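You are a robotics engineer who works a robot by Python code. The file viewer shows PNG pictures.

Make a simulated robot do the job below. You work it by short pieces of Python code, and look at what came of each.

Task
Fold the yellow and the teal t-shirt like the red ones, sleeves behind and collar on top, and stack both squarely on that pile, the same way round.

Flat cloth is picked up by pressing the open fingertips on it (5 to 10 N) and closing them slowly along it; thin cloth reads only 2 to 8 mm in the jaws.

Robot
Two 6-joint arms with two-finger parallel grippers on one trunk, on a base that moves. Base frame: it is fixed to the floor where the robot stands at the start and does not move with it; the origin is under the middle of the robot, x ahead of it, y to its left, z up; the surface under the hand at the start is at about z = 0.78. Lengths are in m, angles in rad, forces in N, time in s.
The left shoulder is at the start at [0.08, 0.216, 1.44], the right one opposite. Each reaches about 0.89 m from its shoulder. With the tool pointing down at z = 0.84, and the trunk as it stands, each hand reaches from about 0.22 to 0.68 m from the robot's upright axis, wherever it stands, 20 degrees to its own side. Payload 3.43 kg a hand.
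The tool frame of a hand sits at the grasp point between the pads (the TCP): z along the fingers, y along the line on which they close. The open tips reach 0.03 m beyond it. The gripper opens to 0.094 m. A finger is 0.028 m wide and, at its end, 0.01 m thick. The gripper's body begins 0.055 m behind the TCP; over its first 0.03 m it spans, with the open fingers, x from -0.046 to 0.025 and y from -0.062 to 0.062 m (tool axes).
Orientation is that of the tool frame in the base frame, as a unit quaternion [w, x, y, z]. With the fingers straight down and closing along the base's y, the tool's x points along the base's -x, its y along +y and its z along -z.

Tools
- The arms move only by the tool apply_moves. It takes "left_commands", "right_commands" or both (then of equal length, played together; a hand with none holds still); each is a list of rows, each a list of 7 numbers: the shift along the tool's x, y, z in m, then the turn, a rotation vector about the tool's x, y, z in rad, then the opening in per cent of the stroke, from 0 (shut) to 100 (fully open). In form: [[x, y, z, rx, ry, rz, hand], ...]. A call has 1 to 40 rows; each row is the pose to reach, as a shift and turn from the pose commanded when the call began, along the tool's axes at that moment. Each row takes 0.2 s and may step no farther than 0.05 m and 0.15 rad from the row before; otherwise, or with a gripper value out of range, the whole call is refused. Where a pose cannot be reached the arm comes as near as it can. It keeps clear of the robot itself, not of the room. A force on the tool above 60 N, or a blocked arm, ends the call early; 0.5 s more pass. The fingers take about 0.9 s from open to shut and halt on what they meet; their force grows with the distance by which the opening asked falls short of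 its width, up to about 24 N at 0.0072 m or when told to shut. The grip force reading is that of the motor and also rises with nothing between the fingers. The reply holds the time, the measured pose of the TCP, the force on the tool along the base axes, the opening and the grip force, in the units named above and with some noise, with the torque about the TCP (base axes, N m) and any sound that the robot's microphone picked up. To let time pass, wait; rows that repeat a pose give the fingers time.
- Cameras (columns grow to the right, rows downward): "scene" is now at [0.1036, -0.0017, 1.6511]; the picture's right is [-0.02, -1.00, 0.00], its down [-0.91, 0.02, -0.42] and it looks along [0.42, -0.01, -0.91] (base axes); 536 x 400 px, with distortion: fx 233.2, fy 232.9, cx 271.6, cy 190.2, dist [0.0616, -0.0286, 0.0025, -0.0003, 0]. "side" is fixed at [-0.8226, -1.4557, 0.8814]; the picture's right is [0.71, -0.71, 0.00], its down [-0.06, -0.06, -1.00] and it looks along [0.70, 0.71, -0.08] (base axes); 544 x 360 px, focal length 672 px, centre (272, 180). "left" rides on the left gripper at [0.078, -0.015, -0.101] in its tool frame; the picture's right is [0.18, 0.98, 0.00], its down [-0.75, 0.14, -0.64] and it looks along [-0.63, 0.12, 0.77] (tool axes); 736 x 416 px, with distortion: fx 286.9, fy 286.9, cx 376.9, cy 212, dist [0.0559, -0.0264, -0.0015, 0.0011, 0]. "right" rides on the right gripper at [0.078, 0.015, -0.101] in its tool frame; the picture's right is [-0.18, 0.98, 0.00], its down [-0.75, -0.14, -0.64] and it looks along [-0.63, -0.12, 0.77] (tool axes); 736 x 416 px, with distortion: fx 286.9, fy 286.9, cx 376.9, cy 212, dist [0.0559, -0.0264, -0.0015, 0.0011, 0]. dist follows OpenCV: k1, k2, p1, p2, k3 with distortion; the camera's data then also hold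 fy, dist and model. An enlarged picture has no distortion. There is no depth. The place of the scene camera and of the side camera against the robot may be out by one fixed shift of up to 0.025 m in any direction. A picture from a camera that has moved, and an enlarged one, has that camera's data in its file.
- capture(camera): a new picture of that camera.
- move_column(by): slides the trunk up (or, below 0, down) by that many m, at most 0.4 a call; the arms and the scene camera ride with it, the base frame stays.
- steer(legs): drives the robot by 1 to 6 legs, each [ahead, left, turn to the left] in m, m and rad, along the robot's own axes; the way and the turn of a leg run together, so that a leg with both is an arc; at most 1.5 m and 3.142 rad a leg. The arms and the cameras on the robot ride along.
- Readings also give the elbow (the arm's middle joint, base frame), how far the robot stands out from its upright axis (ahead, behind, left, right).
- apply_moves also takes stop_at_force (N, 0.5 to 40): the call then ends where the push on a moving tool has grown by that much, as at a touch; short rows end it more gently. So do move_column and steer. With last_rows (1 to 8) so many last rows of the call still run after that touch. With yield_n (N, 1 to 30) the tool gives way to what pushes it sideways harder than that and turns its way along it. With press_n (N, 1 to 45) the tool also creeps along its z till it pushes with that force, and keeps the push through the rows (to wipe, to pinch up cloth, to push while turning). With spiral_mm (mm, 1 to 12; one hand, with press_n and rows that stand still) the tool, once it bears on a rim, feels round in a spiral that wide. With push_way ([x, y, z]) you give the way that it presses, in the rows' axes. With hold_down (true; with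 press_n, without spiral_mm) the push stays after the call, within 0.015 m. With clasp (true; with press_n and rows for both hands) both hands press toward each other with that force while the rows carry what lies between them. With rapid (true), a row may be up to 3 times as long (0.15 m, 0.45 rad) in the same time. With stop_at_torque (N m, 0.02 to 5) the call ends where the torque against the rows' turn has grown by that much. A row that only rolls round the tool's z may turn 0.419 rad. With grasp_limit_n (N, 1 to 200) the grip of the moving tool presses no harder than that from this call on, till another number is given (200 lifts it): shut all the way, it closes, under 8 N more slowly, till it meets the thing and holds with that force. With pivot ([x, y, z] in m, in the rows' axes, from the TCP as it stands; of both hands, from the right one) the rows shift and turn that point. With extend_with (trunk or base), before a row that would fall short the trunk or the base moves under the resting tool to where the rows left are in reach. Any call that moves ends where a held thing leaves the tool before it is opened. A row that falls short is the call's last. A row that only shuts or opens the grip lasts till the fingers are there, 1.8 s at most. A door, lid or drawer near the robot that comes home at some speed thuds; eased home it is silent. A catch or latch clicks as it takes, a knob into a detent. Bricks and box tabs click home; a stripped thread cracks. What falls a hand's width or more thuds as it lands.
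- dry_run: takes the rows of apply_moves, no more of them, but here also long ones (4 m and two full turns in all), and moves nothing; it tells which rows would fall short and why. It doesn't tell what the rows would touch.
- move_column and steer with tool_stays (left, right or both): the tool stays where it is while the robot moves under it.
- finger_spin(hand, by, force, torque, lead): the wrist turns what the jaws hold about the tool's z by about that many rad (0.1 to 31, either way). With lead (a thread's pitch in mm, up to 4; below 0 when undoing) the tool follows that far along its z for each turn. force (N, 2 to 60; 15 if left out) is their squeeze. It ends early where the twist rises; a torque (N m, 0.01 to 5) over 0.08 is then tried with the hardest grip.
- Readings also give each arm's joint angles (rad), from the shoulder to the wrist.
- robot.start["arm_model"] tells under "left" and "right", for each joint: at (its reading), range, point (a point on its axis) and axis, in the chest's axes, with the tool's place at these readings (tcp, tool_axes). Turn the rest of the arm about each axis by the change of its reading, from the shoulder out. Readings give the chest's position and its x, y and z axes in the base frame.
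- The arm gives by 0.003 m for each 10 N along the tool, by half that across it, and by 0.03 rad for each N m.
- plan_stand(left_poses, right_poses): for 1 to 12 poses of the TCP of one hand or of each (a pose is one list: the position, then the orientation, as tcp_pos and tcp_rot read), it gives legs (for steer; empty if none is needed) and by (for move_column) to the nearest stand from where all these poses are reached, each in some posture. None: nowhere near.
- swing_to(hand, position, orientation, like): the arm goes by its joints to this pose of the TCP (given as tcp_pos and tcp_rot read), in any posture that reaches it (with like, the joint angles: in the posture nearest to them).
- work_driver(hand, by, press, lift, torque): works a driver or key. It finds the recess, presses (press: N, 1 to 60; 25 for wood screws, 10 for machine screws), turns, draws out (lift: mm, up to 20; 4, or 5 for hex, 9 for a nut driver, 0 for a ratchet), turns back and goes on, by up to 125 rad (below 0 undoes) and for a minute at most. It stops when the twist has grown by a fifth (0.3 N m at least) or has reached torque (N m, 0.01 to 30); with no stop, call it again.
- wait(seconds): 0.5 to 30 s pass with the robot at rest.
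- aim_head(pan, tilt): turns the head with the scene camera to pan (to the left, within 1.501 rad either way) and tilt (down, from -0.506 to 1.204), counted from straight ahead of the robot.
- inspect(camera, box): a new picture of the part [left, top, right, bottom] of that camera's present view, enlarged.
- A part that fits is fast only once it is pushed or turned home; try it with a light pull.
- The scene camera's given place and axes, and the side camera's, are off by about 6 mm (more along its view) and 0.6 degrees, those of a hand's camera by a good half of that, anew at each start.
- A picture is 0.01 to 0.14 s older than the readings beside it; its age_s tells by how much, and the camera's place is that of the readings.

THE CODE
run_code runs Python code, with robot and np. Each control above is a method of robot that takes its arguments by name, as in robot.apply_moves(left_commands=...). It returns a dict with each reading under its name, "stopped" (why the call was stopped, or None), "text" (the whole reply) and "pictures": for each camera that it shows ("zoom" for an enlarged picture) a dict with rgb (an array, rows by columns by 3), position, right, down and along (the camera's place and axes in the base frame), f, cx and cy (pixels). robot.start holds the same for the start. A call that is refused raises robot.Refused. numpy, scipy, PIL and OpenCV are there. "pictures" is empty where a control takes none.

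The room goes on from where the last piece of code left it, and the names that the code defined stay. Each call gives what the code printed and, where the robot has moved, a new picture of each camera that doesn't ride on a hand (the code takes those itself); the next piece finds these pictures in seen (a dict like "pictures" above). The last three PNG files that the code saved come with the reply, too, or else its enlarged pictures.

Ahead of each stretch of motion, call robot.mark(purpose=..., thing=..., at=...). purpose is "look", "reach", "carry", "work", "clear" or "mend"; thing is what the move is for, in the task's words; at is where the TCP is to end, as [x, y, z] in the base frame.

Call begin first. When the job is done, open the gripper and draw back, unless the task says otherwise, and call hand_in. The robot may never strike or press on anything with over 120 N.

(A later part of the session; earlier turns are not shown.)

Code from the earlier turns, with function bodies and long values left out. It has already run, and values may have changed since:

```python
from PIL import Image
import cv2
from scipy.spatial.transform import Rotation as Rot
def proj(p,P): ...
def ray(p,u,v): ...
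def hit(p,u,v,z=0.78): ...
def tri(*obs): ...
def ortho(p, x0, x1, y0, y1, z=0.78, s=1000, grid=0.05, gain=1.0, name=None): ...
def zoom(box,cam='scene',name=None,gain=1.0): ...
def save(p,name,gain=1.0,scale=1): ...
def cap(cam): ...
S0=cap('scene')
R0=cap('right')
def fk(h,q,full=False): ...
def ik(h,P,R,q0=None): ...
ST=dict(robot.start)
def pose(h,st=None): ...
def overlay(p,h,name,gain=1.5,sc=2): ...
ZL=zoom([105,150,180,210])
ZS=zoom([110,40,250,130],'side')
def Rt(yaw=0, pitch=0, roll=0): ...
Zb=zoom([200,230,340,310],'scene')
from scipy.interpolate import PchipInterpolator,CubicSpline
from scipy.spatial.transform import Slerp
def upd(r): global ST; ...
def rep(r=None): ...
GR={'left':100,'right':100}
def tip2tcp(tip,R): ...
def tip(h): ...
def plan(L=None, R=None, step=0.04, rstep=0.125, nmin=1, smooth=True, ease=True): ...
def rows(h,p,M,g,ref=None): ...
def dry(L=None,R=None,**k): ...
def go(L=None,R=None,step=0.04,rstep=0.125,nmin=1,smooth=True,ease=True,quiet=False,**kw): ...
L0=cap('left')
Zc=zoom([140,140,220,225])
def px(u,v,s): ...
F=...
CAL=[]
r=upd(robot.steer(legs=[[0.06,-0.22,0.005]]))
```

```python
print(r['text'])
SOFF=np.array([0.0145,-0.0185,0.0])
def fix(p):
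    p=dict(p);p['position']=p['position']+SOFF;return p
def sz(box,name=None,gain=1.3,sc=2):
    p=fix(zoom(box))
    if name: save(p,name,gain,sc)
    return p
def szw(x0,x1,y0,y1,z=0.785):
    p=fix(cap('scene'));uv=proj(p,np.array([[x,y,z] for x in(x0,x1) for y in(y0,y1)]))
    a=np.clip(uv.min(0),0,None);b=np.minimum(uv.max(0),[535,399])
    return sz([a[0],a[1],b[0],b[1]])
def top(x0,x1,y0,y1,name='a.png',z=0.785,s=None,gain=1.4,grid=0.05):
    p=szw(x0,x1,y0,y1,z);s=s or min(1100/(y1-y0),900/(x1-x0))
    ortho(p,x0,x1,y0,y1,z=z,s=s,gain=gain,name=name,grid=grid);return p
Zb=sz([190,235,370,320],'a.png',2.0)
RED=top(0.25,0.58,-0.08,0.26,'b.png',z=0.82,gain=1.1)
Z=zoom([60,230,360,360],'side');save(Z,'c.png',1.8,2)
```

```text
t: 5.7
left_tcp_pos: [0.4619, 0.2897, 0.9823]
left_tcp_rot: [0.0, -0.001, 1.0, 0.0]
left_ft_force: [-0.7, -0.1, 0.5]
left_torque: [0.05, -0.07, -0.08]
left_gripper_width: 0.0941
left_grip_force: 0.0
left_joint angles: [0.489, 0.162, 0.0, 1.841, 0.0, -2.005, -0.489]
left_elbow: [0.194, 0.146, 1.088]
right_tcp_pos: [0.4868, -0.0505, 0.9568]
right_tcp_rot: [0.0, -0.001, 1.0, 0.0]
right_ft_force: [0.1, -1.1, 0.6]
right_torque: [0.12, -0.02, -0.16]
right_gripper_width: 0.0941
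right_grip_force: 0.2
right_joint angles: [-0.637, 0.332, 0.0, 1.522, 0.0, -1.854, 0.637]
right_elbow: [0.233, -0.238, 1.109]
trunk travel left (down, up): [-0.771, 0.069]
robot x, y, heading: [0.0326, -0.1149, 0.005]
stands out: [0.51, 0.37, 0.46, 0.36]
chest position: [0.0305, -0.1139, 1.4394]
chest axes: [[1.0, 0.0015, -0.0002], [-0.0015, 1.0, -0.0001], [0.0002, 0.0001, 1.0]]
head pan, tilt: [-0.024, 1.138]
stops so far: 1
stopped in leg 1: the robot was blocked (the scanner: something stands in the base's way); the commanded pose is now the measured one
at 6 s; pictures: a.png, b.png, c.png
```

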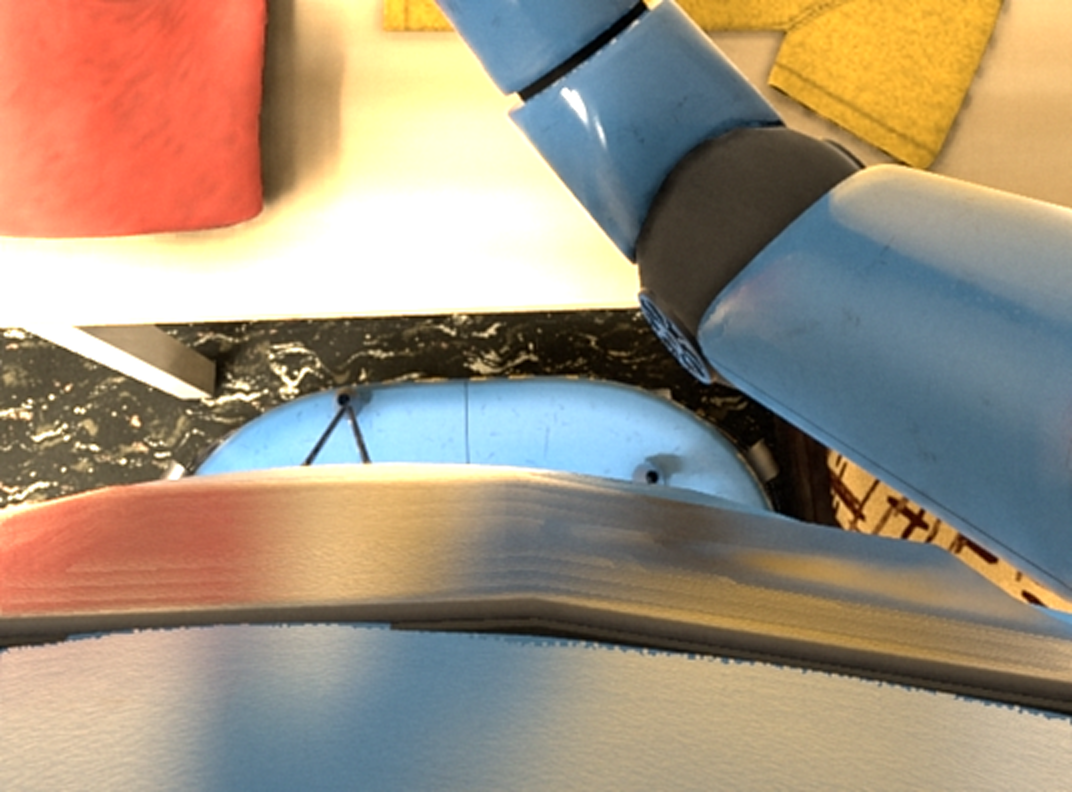

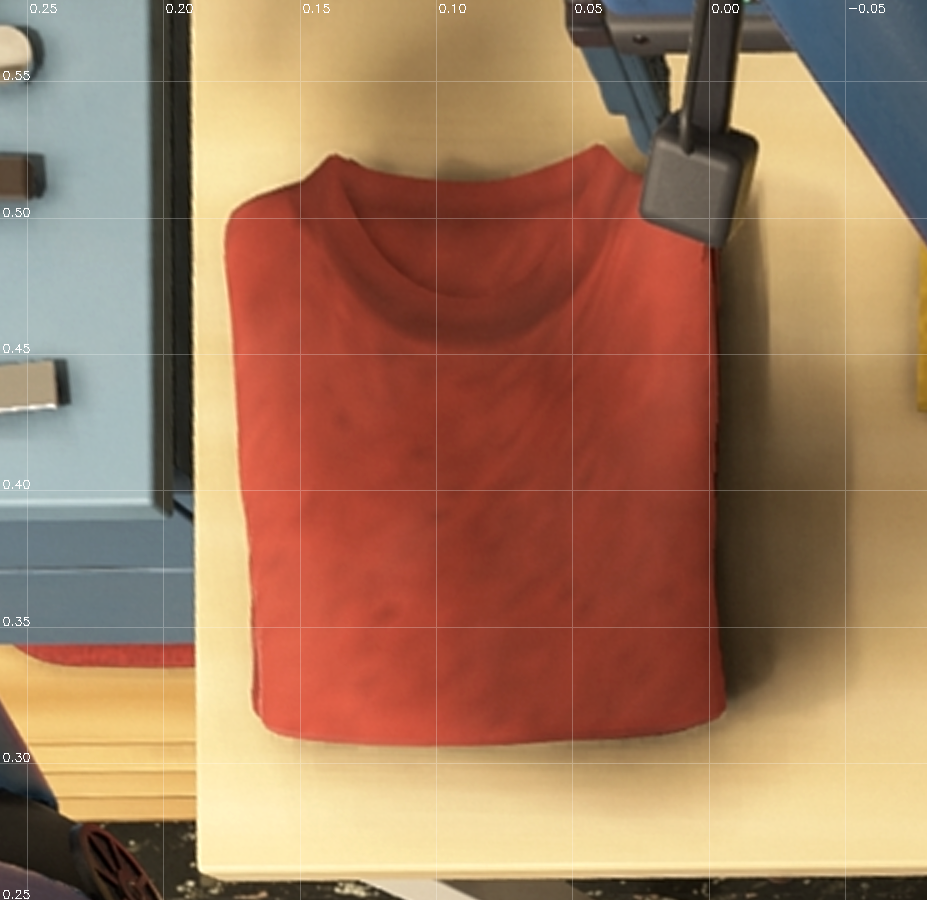

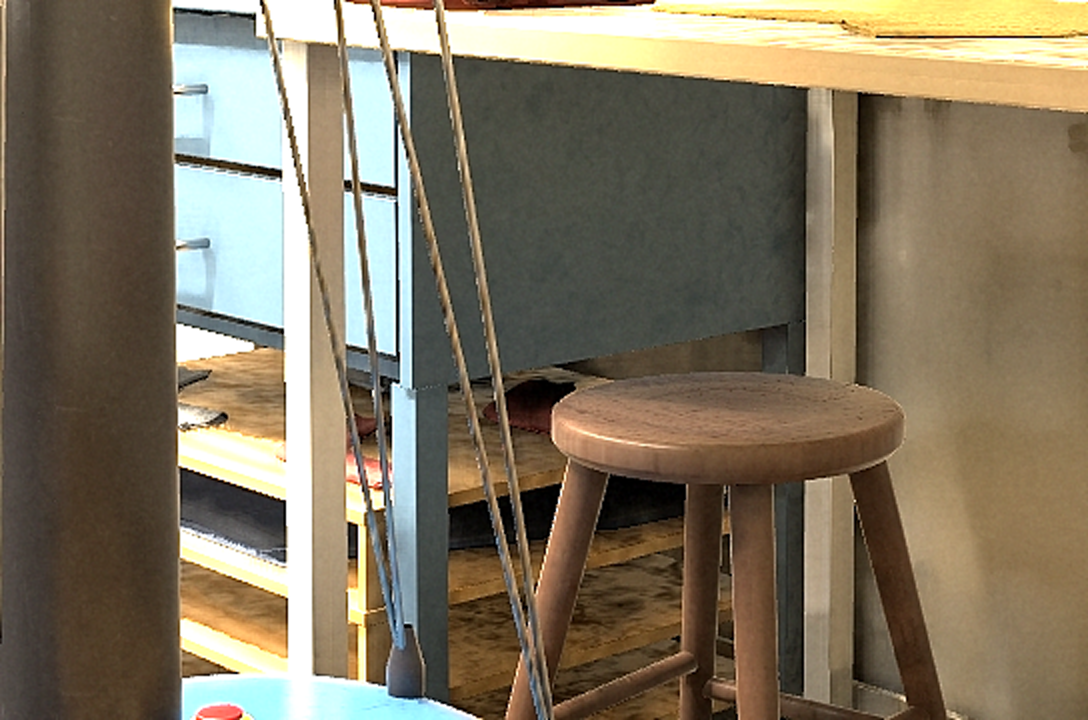

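```python
print('rug',hit(Zb,780/2,420/2,0.0),hit(Zb,830/2,470/2,0.0),'wheel',hit(Zb,775/2,470/2,0.05),'basefront',hit(Zb,500/2,378/2,0.25))
p=sz([300,220,536,330],'a.png',2.2)
def qof(R):
    x,y,z,w=Rot.from_matrix(R).as_quat();return [w,x,y,z]
def PZ(t,R): return [*map(float,tip2tcp(t,R)),*map(float,qof(R))]
r=robot.plan_stand(left_poses=[PZ([0.76,-0.10,0.78],Rt()),PZ([0.45,-0.10,0.78],Rt())],right_poses=[PZ([0.83,-0.40,0.78],Rt(0,10)),PZ([0.37,-0.40,0.78],Rt(0,10))]);print(r)
r=robot.plan_stand(left_poses=[PZ([0.5,-0.70,0.85],Rt())]);print(r)
r=robot.plan_stand(left_poses=[PZ([0.85,-0.20,0.78],Rt())]);print(r)
```

```text
rug [ 0.2467534 -0.4595473  0.       ] [ 0.19494765 -0.5081376   0.        ] wheel [ 0.19486198 -0.43900657  0.05      ] basefront [ 0.27488879 -0.15017395  0.25      ]
{'stopped': None, 'text': 'legs: None\nby: None', 'legs': None, 'by': None, 'pictures': {}}
{'stopped': None, 'text': 'legs: None\nby: None', 'legs': None, 'by': None, 'pictures': {}}
{'stopped': None, 'text': 'legs: None\nby: None', 'legs': None, 'by': None, 'pictures': {}}
at 6 s; pictures: scene, side, a.png
```

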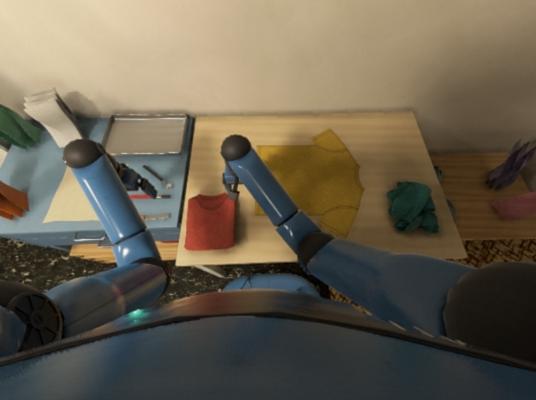

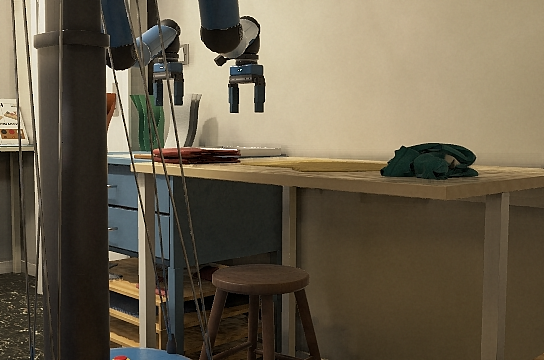

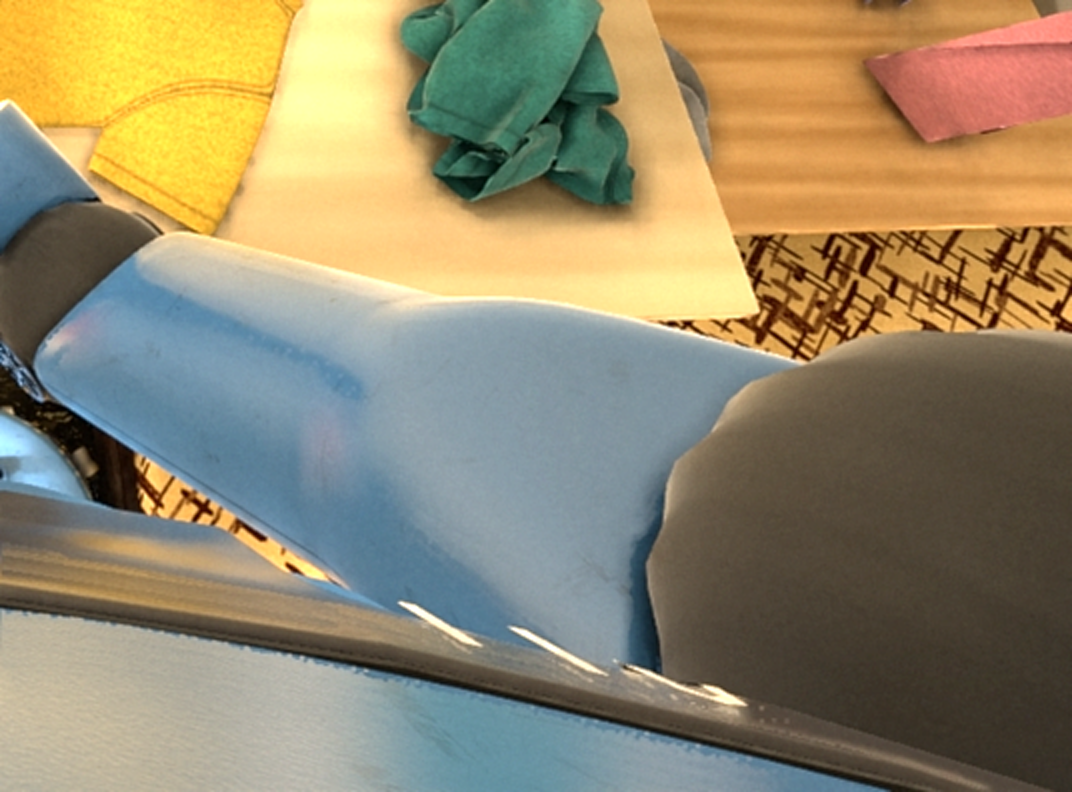

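```python
for h,t in [('right',[0.45,-0.7,0.85]),('right',[0.5,-0.9,0.85]),('right',[0.6,-0.9,0.85]),('left',[0.4,-0.6,0.85]),('left',[0.3,-0.7,0.85]),('right',[0.7,-0.3,0.78]),('right',[0.75,-0.3,0.78]),('right',[0.78,-0.3,0.78]),('right',[0.82,-0.3,0.78]),('right',[0.3,-1.2,0.9]),('right',[0.5,-1.2,0.9])]:
    r=robot.plan_stand(**{h+'_poses':[PZ(t,Rt())]});print(h,t,r['legs'],r['by'])
```

```text
right [0.45, -0.7, 0.85] [] -0.1
right [0.5, -0.9, 0.85] None None
right [0.6, -0.9, 0.85] None None
left [0.4, -0.6, 0.85] [[0.0, 0.075, 0.0], [0.0, 0.0, -1.571]] -0.1
left [0.3, -0.7, 0.85] [[0.0, 0.075, 0.0], [0.0, 0.0, -1.571]] -0.2
right [0.7, -0.3, 0.78] [[0.0, 0.075, 0.0], [0.0, 0.0, 0.524]] -0.2
right [0.75, -0.3, 0.78] [[0.0, 0.075, 0.0], [0.0, 0.0, 0.262]] -0.3
right [0.78, -0.3, 0.78] [[0.0, 0.075, 0.0], [0.0, 0.0, 0.524]] -0.2
right [0.82, -0.3, 0.78] [[0.0, 0.075, 0.0], [0.0, 0.0, 0.524]] -0.3
right [0.3, -1.2, 0.9] None None
right [0.5, -1.2, 0.9] None None
at 6 s; pictures: scene, side
```

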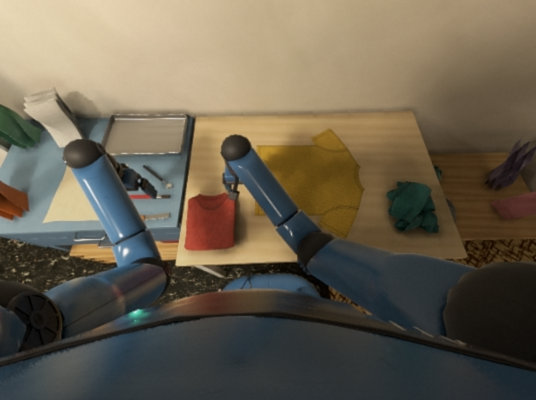

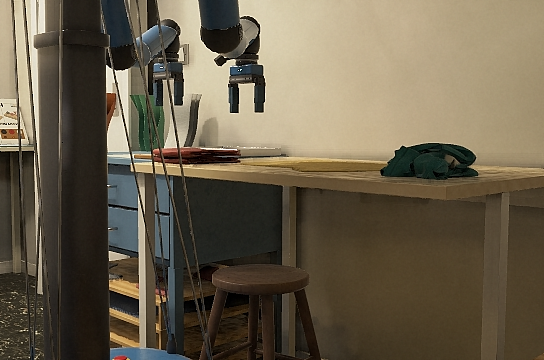

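```python
def Rl(yaw=0,ax=0,ay=0):
    # fingers lean toward base (+x by ax deg, +y by ay deg)
    return Rot.from_rotvec(np.radians([ay,-ax,0.])).as_matrix()@Rt(yaw)
def chest():
    return np.array(ST['chest position']),np.array(ST['chest axes']).T
def can(h,t,R,cz=None,q0=None):
    c,A=chest();c=c.copy()
    if cz: c[2]=cz
    q,e=ik(h,A.T@(tip2tcp(t,R)-c),A.T@R,q0 if q0 is not None else ST[h+'_joint angles']);return q,e
def rng(h,t,yaw,cz=None,axis=0):
    ok=[p for p in range(-60,71,5) if can(h,t,Rl(yaw,*((p,0) if axis==0 else (0,p))),cz)[1]<0.002]
    return (min(ok),max(ok)) if ok else None
print(Rl(0,20,0)[:,2],Rl(0,0,20)[:,2])
for cz in [1.40,1.37,1.34]:
    print(cz,'L',[(x,rng('left',[x,-0.092,0.785],-90,cz)) for x in(0.31,0.42,0.463,0.49,0.60)])
    print(cz,'R',[(x,rng('right',[x,-0.408,0.785],90,cz)) for x in(0.23,0.38,0.50,0.68)])
Y0=top(0.3,0.9,-0.6,0.0,'a.png')
save(cap('right'),'b.png',1.2,1.5)
```

```text
[ 0.34202014  0.         -0.93969262] [ 0.          0.34202014 -0.93969262]
1.4 L [(0.31, (-35, 70)), (0.42, (-45, 70)), (0.463, (-35, 70)), (0.49, (-30, 70)), (0.6, (-10, 70))]
1.4 R [(0.23, (-30, 70)), (0.38, (-25, 70)), (0.5, (-35, 70)), (0.68, (5, 70))]
1.37 L [(0.31, (-25, 70)), (0.42, (-50, 70)), (0.463, (-40, 70)), (0.49, (-35, 70)), (0.6, (-15, 70))]
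1.37 R [(0.23, (-20, 70)), (0.38, (-15, 70)), (0.5, (-40, 70)), (0.68, (0, 70))]
1.34 L [(0.31, (-15, 70)), (0.42, (-55, 70)), (0.463, (-45, 70)), (0.49, (-40, 70)), (0.6, (-15, 70))]
1.34 R [(0.23, (-15, 70)), (0.38, (-10, 70)), (0.5, (-45, 70)), (0.68, (-5, 70))]
at 6 s; pictures: a.png, b.png
```

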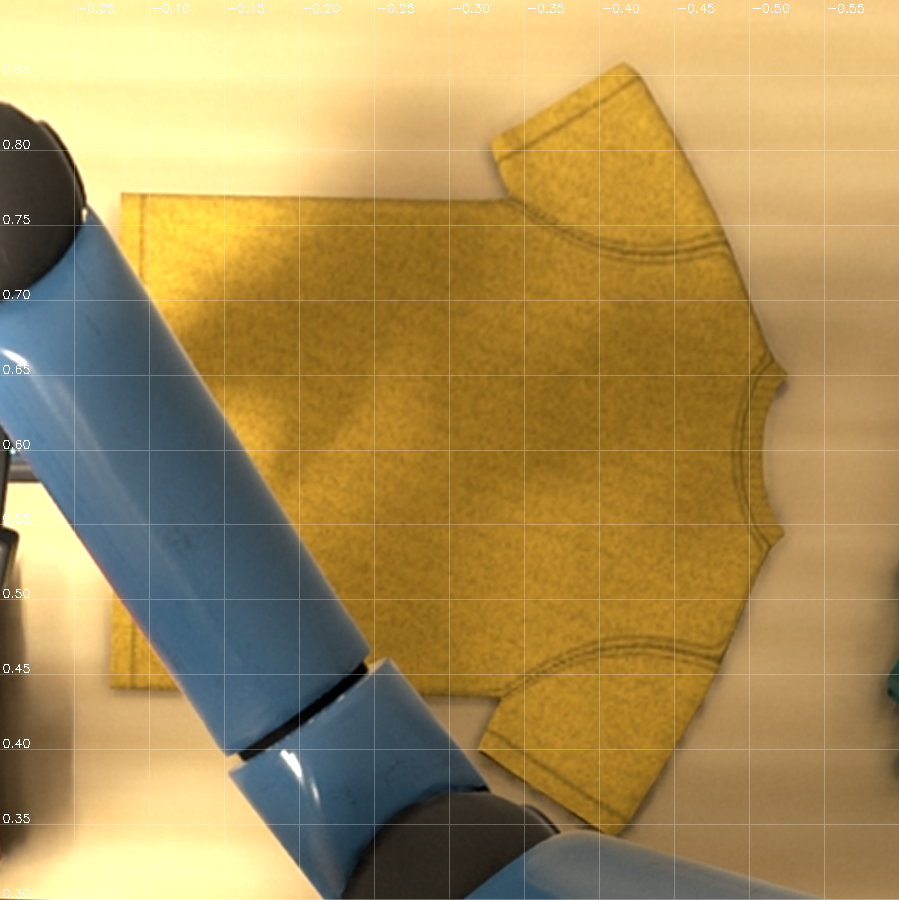

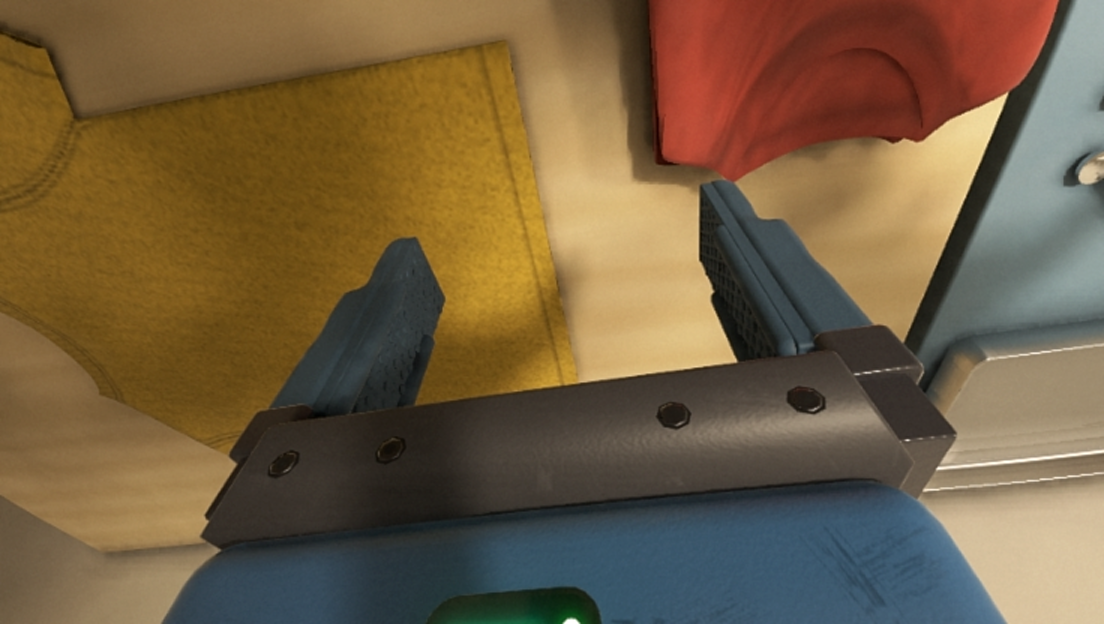

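```python
robot.mark(purpose='reach',thing='yellow t-shirt',at=[0.463,-0.093,0.84])
upd(robot.move_column(by=-0.07))
pL=np.array([0.464,-0.093]);n=np.array([0.833,-0.552]);e=np.array([0.552,0.833])
pR=np.array([0.340,-0.411])+0.022*e+0.023*n;print(pR)
L=[([0.463,0.0,0.87],Rl(-70),55),([*pL,0.81],Rl(-90),38)]
R=[([0.40,-0.33,0.85],Rl(45),55),([*pR,0.81],Rl(56.5),38)]
dry(L,R)
go(L,R)
def handtop(h,c,half=0.07,z=0.785,name=None,gain=1.4,s=4000):
    p=cap(h);im=ortho(p,c[0]-half,c[0]+half,c[1]-half,c[1]+half,z=z,s=s,grid=0.02,gain=gain)
    P,R_=pose(h);w=ST[h+'_gripper_width']/2;t=P+0.03*R_[:,2]
    for sg in(1,-1):
        pts=np.array([[a,sg*b,0] for a,b in [(-.014,w),(.014,w),(.014,w+.01),(-.014,w+.01)]])@R_.T+t
        uv=np.stack([(c[1]+half-pts[:,1])*s,(c[0]+half-pts[:,0])*s],1)
        cv2.polylines(im,[uv.astype(np.int32)],True,(255,0,255),1)
    if name: Image.fromarray(im).save(name)
    return im,p
def both(name='a.png',z=0.785,**k):
    a,pl=handtop('left',tip('left'),z=z,**k);b,pr=handtop('right',tip('right'),z=z,**k)
    Image.fromarray(np.hstack([a[:min(len(a),len(b))],b[:min(len(a),len(b))]])).save(name);return pl,pr
def hands(name='b.png',gain=1.3):
    a,b=cap('left'),cap('right');Image.fromarray(np.clip(np.hstack([a['rgb'],b['rgb']])*gain,0,255).astype(np.uint8)).save(name);return a,b
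both();hands();
```

```text
[ 0.371303 -0.40537 ]
13 rows: every row is in reach
left [ 0.4634 -0.0936  0.8389] F [-0.6  0.7 -0.8] w 0.0355 g 0.0 q [-0.51  0.13  0.    1.64  0.   -1.77 -1.07]
right [ 0.3705 -0.4052  0.8396] F [-0.3  0.9  2.8] w 0.0355 g 0.1 q [ 0.29 -0.23  0.    2.03  0.   -1.8  -1.27]
t 10.3 stopped None base [0.0326, -0.1149, 0.005] chest [0.0304, -0.1137, 1.3696]
["left joints allow a turn about the tool's z of: [1.92, -4.014]", "right joints allow a turn about the tool's z of: [4.189, -1.745]", 'stops so far: 1']
at 10 s; pictures: scene, side, a.png, b.png
```

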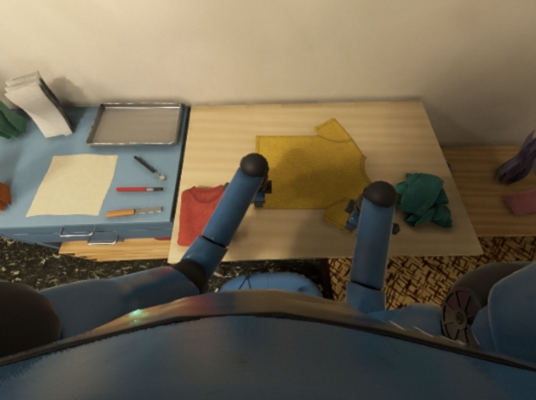

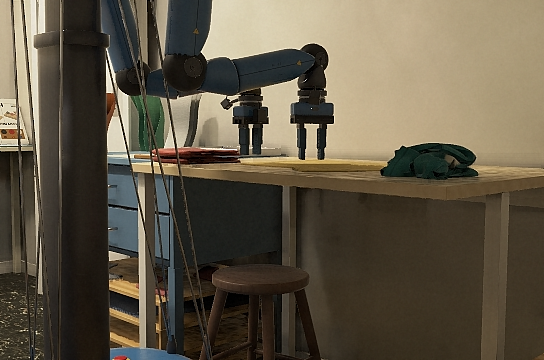

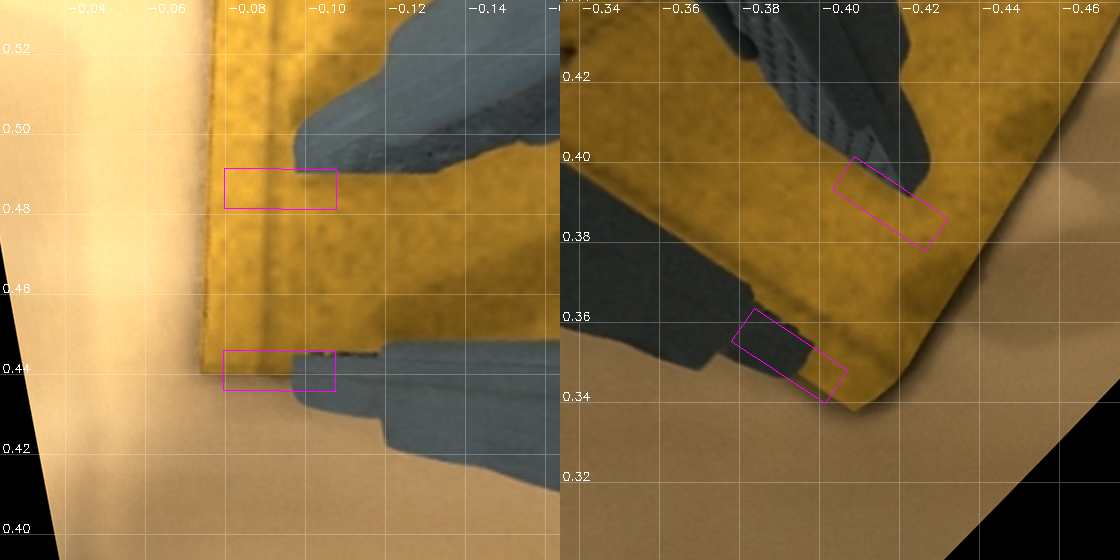

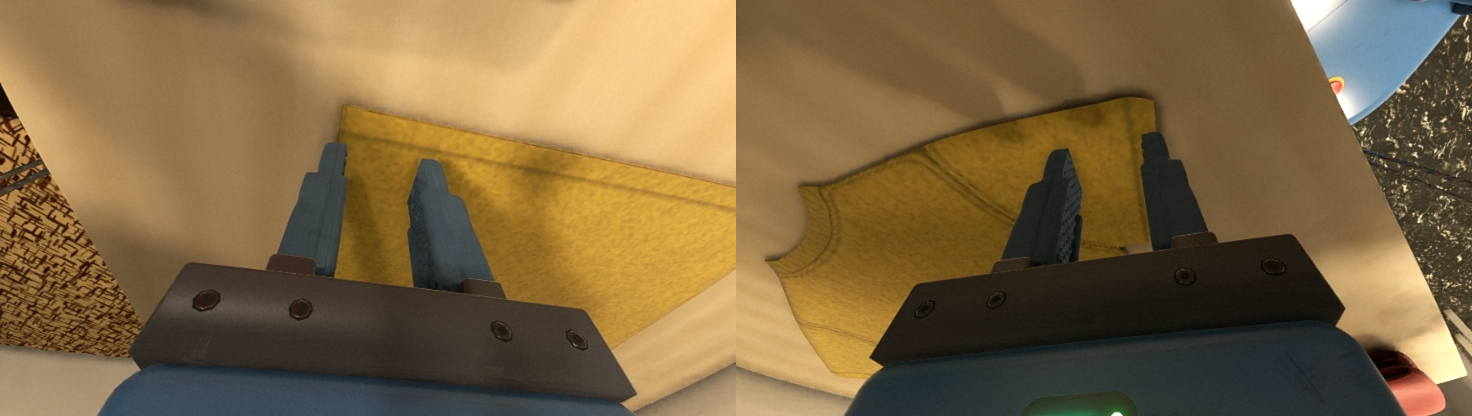

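```python
robot.mark(purpose='reach',thing='yellow t-shirt',at=[0.463,-0.093,0.812])
go([([0.4635,-0.0925,0.789],Rl(-90))],[([0.370,-0.4055,0.789],Rl(56.5))],nmin=2,quiet=True)
def press(hs,n=7,k=3,**kw):
    r=upd(robot.apply_moves(**{h+'_commands':[[0,0,0,0,0,0,GR[h]]]*k for h in hs},press_n=n,**kw));rep();print(r['text'].split('\n')[-3:])
press(['left','right'])
Z=zoom([220,120,350,190],'side');save(Z,'c.png',1.8,2)
```

```text
left [ 0.4635 -0.0928  0.8126] F [-0.5  1.2  3.4] w 0.0353 g 0.1 q [-0.5   0.13  0.    1.56  0.   -1.7  -1.07]
right [ 0.3703 -0.4053  0.8167] F [-1.5 -0.8  3.6] w 0.0355 g 0.0 q [ 0.28 -0.23  0.    1.96 -0.01 -1.73 -1.26]
t 12.1 stopped None base [0.0326, -0.1149, 0.005] chest [0.0304, -0.1141, 1.3697]
['chest axes: [[1.0, 0.0015, -0.0001], [-0.0015, 1.0, 0.0], [0.0001, 0.0, 1.0]]', 'head pan, tilt: [-0.024, 1.138]', 'stops so far: 1']
at 12 s; pictures: scene, side, c.png
```

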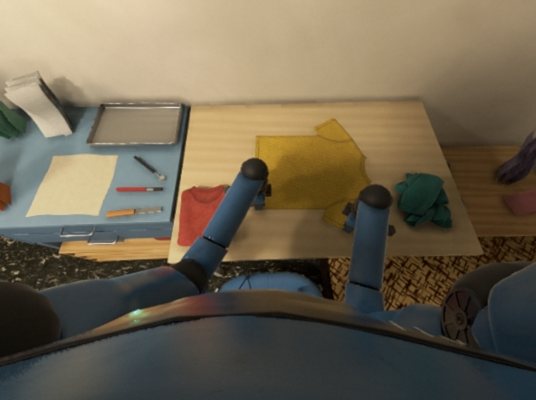

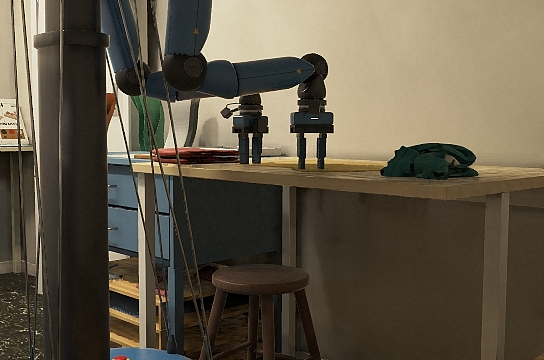

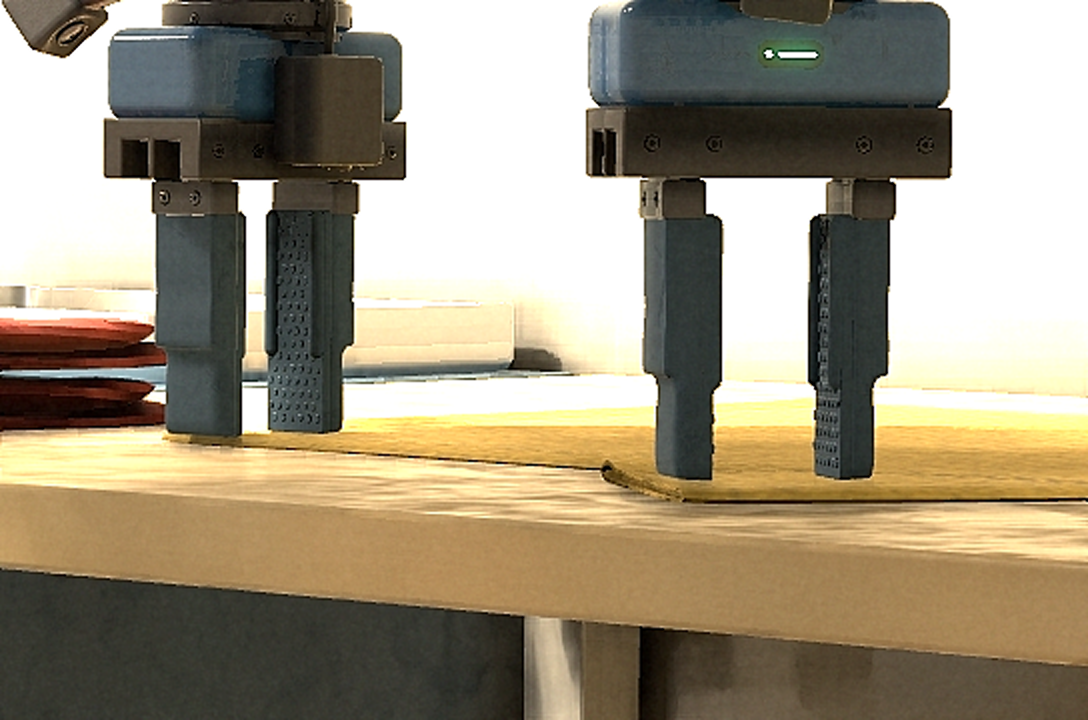

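```python
press(['left','right'],n=8,k=6)
```

```text
left [ 0.4635 -0.0927  0.8122] F [-1.5  1.4  7.6] w 0.0353 g 0.0 q [-0.5   0.13  0.    1.56  0.   -1.69 -1.07]
right [ 0.3696 -0.4054  0.813 ] F [-0.9 -0.4  5.6] w 0.0355 g 0.1 q [ 0.28 -0.24  0.    1.95 -0.01 -1.72 -1.26]
t 13.5 stopped None base [0.0326, -0.1149, 0.005] chest [0.0293, -0.114, 1.3697]
['chest axes: [[1.0, 0.0016, 0.0008], [-0.0016, 1.0, -0.0001], [-0.0008, 0.0001, 1.0]]', 'head pan, tilt: [-0.024, 1.138]', 'stops so far: 1']
at 14 s; pictures: scene, side
```

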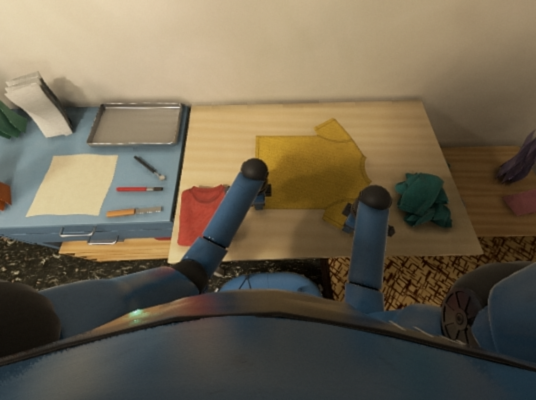

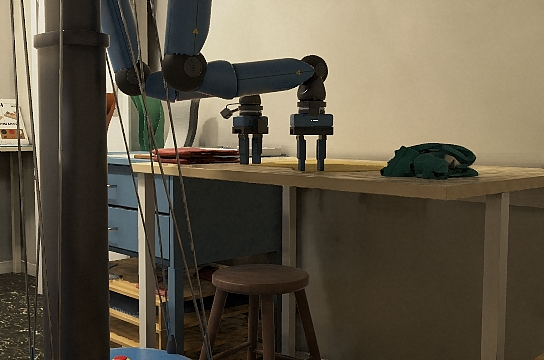

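```python
def close(hs,n=8,pre=2,steps=6,**kw):
    a={}
    for h in hs:
        gs=[GR[h]]*pre+list(np.linspace(GR[h],0,steps+1)[1:])+[0]
        a[h+'_commands']=[[0,0,0,0,0,0,float(g)] for g in gs];GR[h]=0
    r=upd(robot.apply_moves(**a,press_n=n,**kw));rep();return r
close(['left','right'])
hands();Z=zoom([220,120,350,190],'side');save(Z,'c.png',1.8,2)
```

```text
left [ 0.4641 -0.0927  0.8122] F [1.7 1.7 8.6] w 0.0062 g 3.8 q [-0.5   0.13  0.    1.56  0.   -1.69 -1.07]
right [ 0.3694 -0.4053  0.8127] F [-1.3 -0.3  7.7] w 0.0062 g 3.7 q [ 0.28 -0.24  0.    1.95 -0.   -1.72 -1.27]
t 22.1 stopped None base [0.0326, -0.1149, 0.005] chest [0.0291, -0.1137, 1.3697]
at 22 s; pictures: scene, side, b.png, c.png
```

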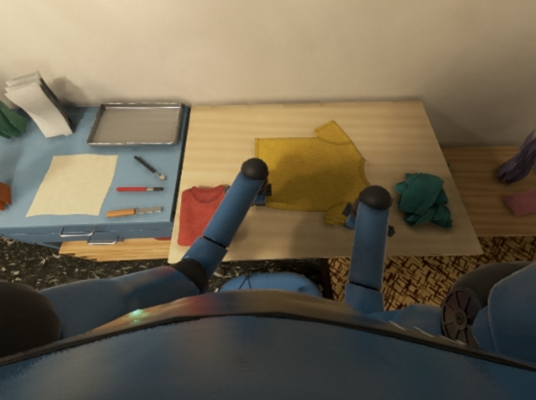

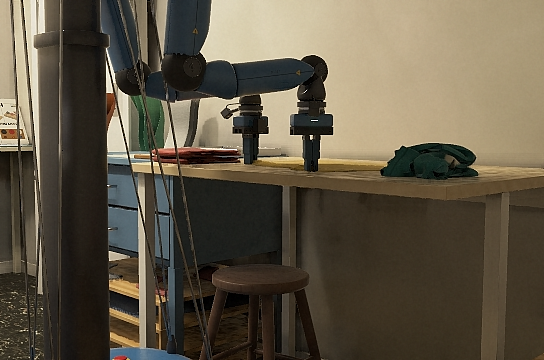

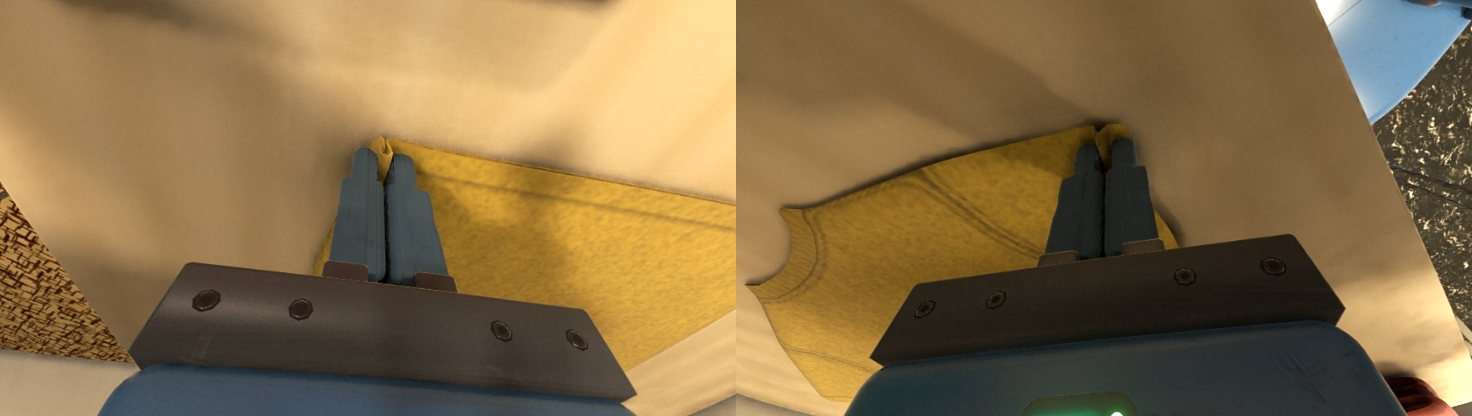

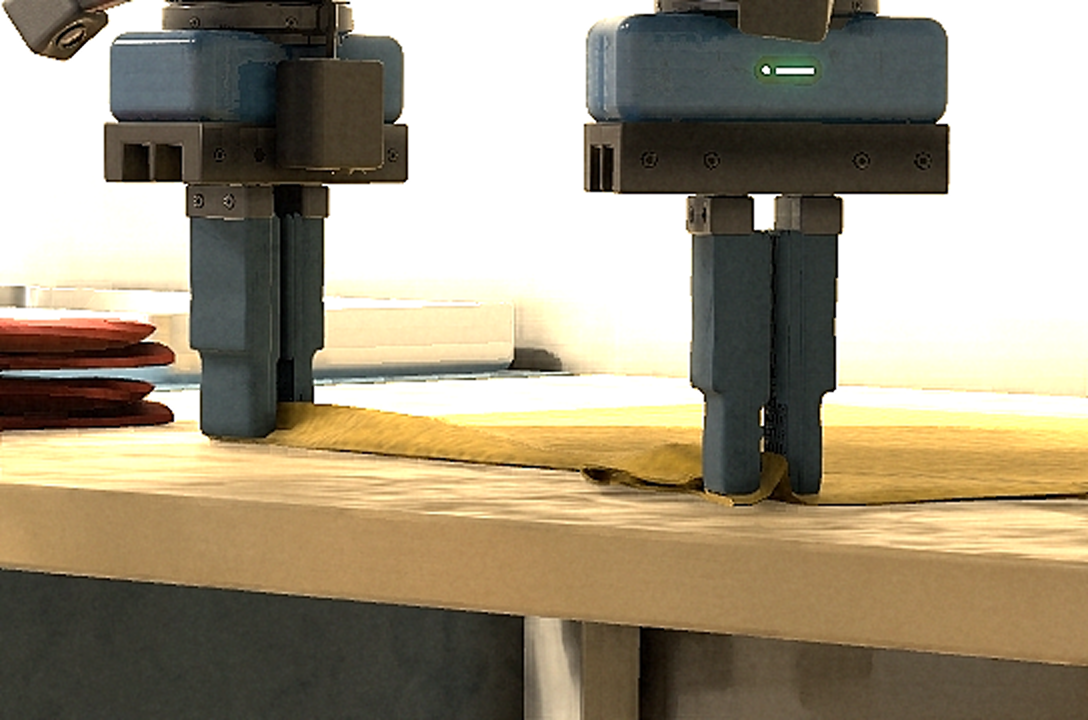

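```python
robot.mark(purpose='work',thing='yellow t-shirt',at=[0.324,-0.093,0.825])
L=[([0.45,-0.0927,0.795],None,0),([0.324,-0.0927,0.795])]
R=[([0.355,-0.4055,0.795],None,0),([0.230,-0.4055,0.795])]
dry(L,R);go(L,R,step=0.025)
Y1=top(0.17,0.8,-0.62,0.05,'a.png');hands();
```

```text
Traceback (most recent call last):
  File "code16", line 5, in <module>
    dry(L,R);go(L,R,step=0.025)
    ~~~^^^^^
  File "code6", line 53, in dry
    o=plan(L,R,**k);a={h+'_commands':rows(h,*v)[:40] for h,v in o.items()}
  File "code6", line 27, in plan
    K[h]=(np.array(ps),Rot.from_matrix(np.array(rs)),np.array(gs,float))
          ~~~~~~~~^^^^
ValueError: setting an array element with a sequence. The requested array has an inhomogeneous shape after 1 dimensions. The detected shape was (3,) + inhomogeneous part.
at 22 s; pictures: none, as the robot has not moved
```

```python
L=[([0.45,-0.0927,0.795],None,0),([0.324,-0.0927,0.795],)]
R=[([0.355,-0.4055,0.795],None,0),([0.230,-0.4055,0.795],)]
o=plan(L,R);t=robot.dry_run(**{h+'_commands':rows(h,*v) for h,v in o.items()})['text'];print(t)
if 'every row' in t:
    go(L,R,step=0.025)
    Y1=top(0.17,0.8,-0.62,0.05,'a.png');hands();
```

```text
right hand would fall short: row 3, 4 (row 3: the arm would meet the robot's body; short by 0.034 m and 0.0 rad; no clear posture reaches the last pose from here; it does with the base -0.1 m ahead and 0.0 to the left; it does with the tool turned by [-0.262, -0.052, 0.0] rad about the base axes; with extend_with the robot looks for a place from which the rows are in reach)
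at 22 s; pictures: scene, side
```

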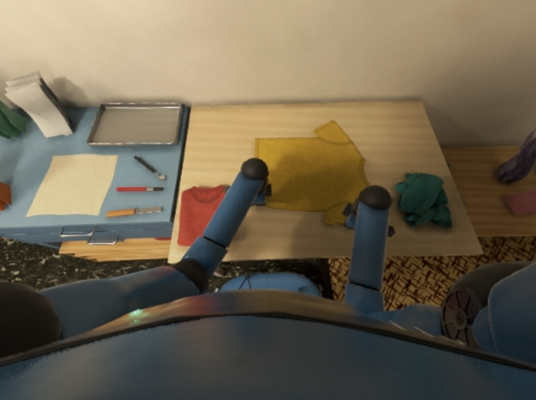

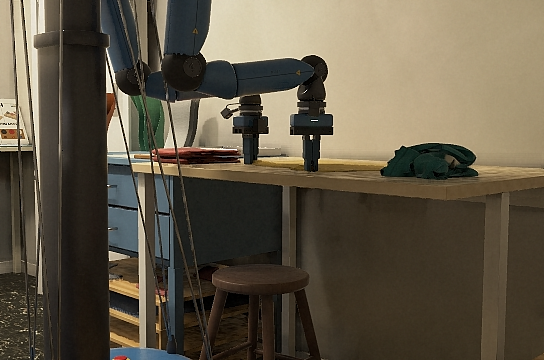

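```python
def ok(L=None,R=None,**k):
    o=plan(L,R,**k);t=robot.dry_run(**{h+'_commands':rows(h,*v)[:40] for h,v in o.items()})['text']
    if 'every row' not in t: print(t)
    return 'every row' in t
def safe(L=None,R=None,**k):
    kk={a:b for a,b in k.items() if a in('step','rstep','nmin','smooth','ease')}
    if ok(L,R,**kk): return go(L,R,**k)
    print('NOT RUN')
for ax,ay in[(0,-16),(-10,-16),(-10,-22)]:
    R=[([0.355,-0.4055,0.795],None,0),([0.230,-0.4055,0.797],Rl(56.5,ax,ay))]
    if ok(L,R): break
print(ax,ay)
if safe(L,R,step=0.025):
    Y1=top(0.17,0.8,-0.62,0.05,'a.png');hands();
```

```text
0 -16
left [ 0.3236 -0.0929  0.8218] F [ 0.2  0.9 -0.5] w 0.0058 g 2.5 q [-0.74 -0.18  0.    1.93  0.   -1.75 -0.83]
right [ 0.2313 -0.3983  0.824 ] F [-1.2 -0.8 -0.7] w 0.006 g 2.5 q [ 0.1  -0.67  0.    2.23 -0.28 -1.53 -1.08]
t 23.9 stopped None base [0.0326, -0.1149, 0.005] chest [0.0312, -0.1143, 1.3696]
["left joints allow a turn about the tool's z of: [2.094, -3.84]", "right joints allow a turn about the tool's z of: [4.014, -1.92]", 'stops so far: 1']
at 24 s; pictures: scene, side, a.png, b.png
```

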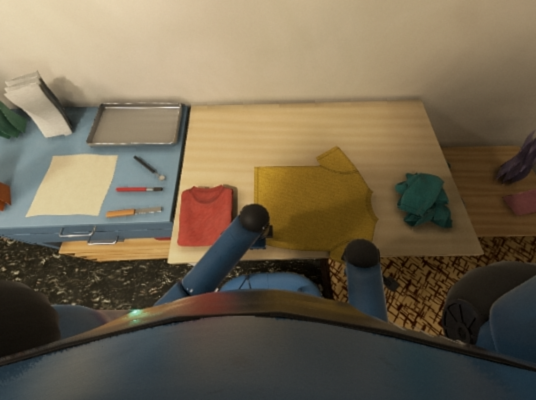

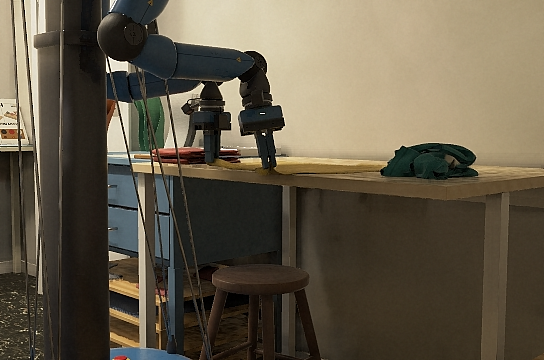

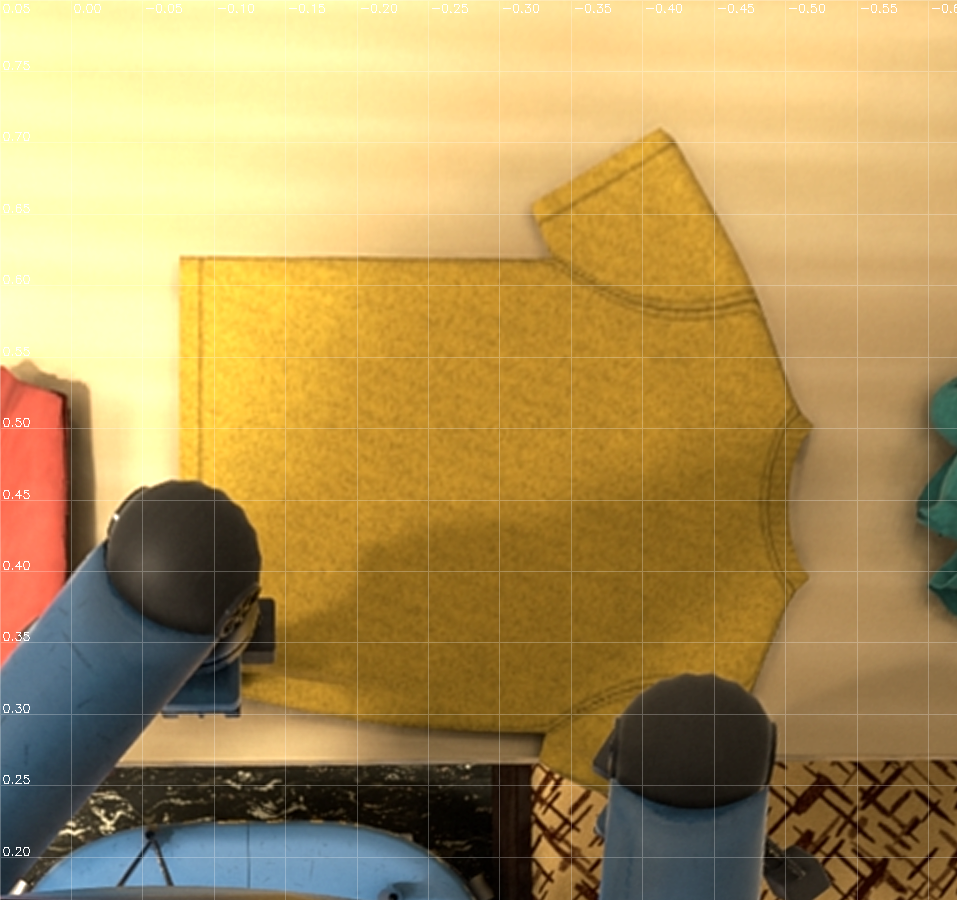

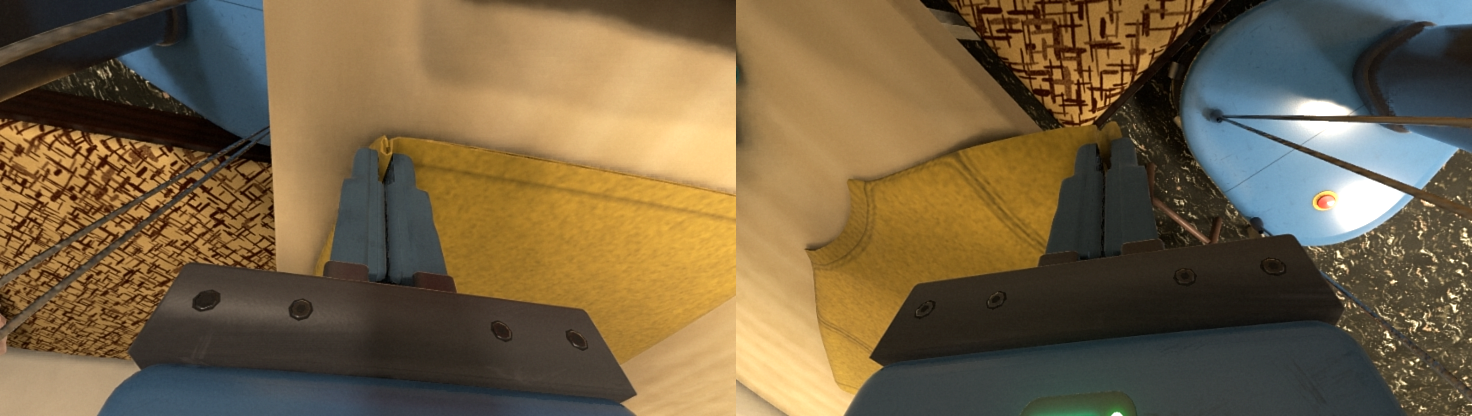

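```python
robot.mark(purpose='work',thing='yellow t-shirt',at=[0.50,-0.407,0.822])
L=[];R=[]
for f in [0.2,0.4,0.6,0.8,1.0]:
    th=np.pi*f
    L.append(([0.362-0.038*np.cos(th),-0.0927,0.795+0.022*np.sin(th)],Rl(-90,-40*f),0))
    R.append(([0.358-0.128*np.cos(th),-0.406,0.796+0.085*np.sin(th)],Rl(56.5+62*f,-35*f,-16*(1-f)),0))
if safe(L,R,step=0.03,rstep=0.1):
    Y1=top(0.17,0.8,-0.62,0.05,'a.png',gain=1.1);hands();Z=zoom([180,110,380,200],'side');save(Z,'c.png',1.6,2)
```

```text
left hand would fall short: row 6, 7, 8, 9, 10, 11, 12, 13, 14 (row 6: joint 5 at its end (1 is at the shoulder); short by 0.005 m and 0.035 rad; the last pose is in reach with the trunk moved by 0.05 m; with extend_with the robot looks for a place from which the rows are in reach)
right hand would fall short: row 5, 6, 7, 8, 9, 10, 11, 12, 13, 14 (row 5: joint 5 at its end (1 is at the shoulder); short by 0.026 m and 0.087 rad; the last pose is in reach with the trunk moved by 0.05 m; with extend_with the robot looks for a place from which the rows are in reach)
NOT RUN
at 24 s; pictures: scene, side
```

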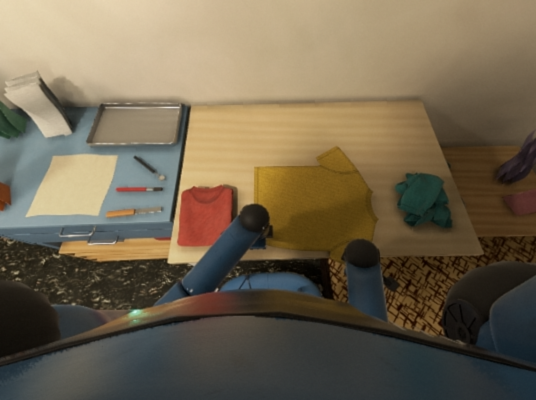

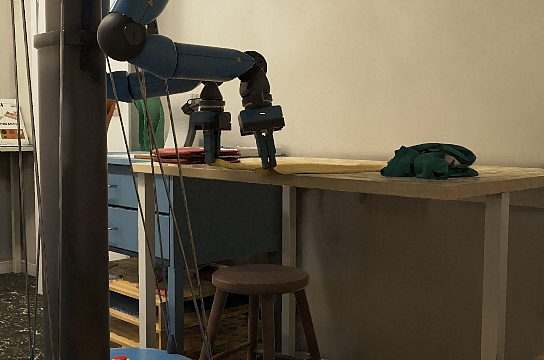

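```python
def can(h,t,R,cz=None,q0=None):
    c,A=chest();c=c.copy()
    if cz: c[2]=cz
    q,e=ik(h,A.T@(tip2tcp(t,R)-c),A.T@R,q0 if q0 is not None else ST[h+'_joint angles'])
    if abs(q[4])>1.5 or q[5]>0: e+=1
    return q,e
def rng(h,t,yaw,cz=None,axis=0,other=0):
    ok_=[p for p in range(-60,71,4) if can(h,t,Rl(yaw,*((p,other) if axis==0 else (other,p))),cz)[1]<0.0005]
    return (min(ok_),max(ok_)) if ok_ else None
for cz in[1.37,1.42]:
    print(cz,[rng('left',w[0],-90,cz) for w in L],[rng('right',w[0],90,cz) for w in R])
```

```text
1.37 [(-16, 68), (-12, 68), (-12, 68), (-16, 68), (-20, 68)] [(-8, 32), (0, 48), (4, 64), (-4, 68), (-44, 64)]
1.42 [(-60, 68), (-32, 68), (-52, 68), (-48, 68), (-44, 68)] [(-16, 56), (-8, 44), (-8, 60), (-20, 64), (-36, 60)]
at 24 s; pictures: none, as the robot has not moved
```

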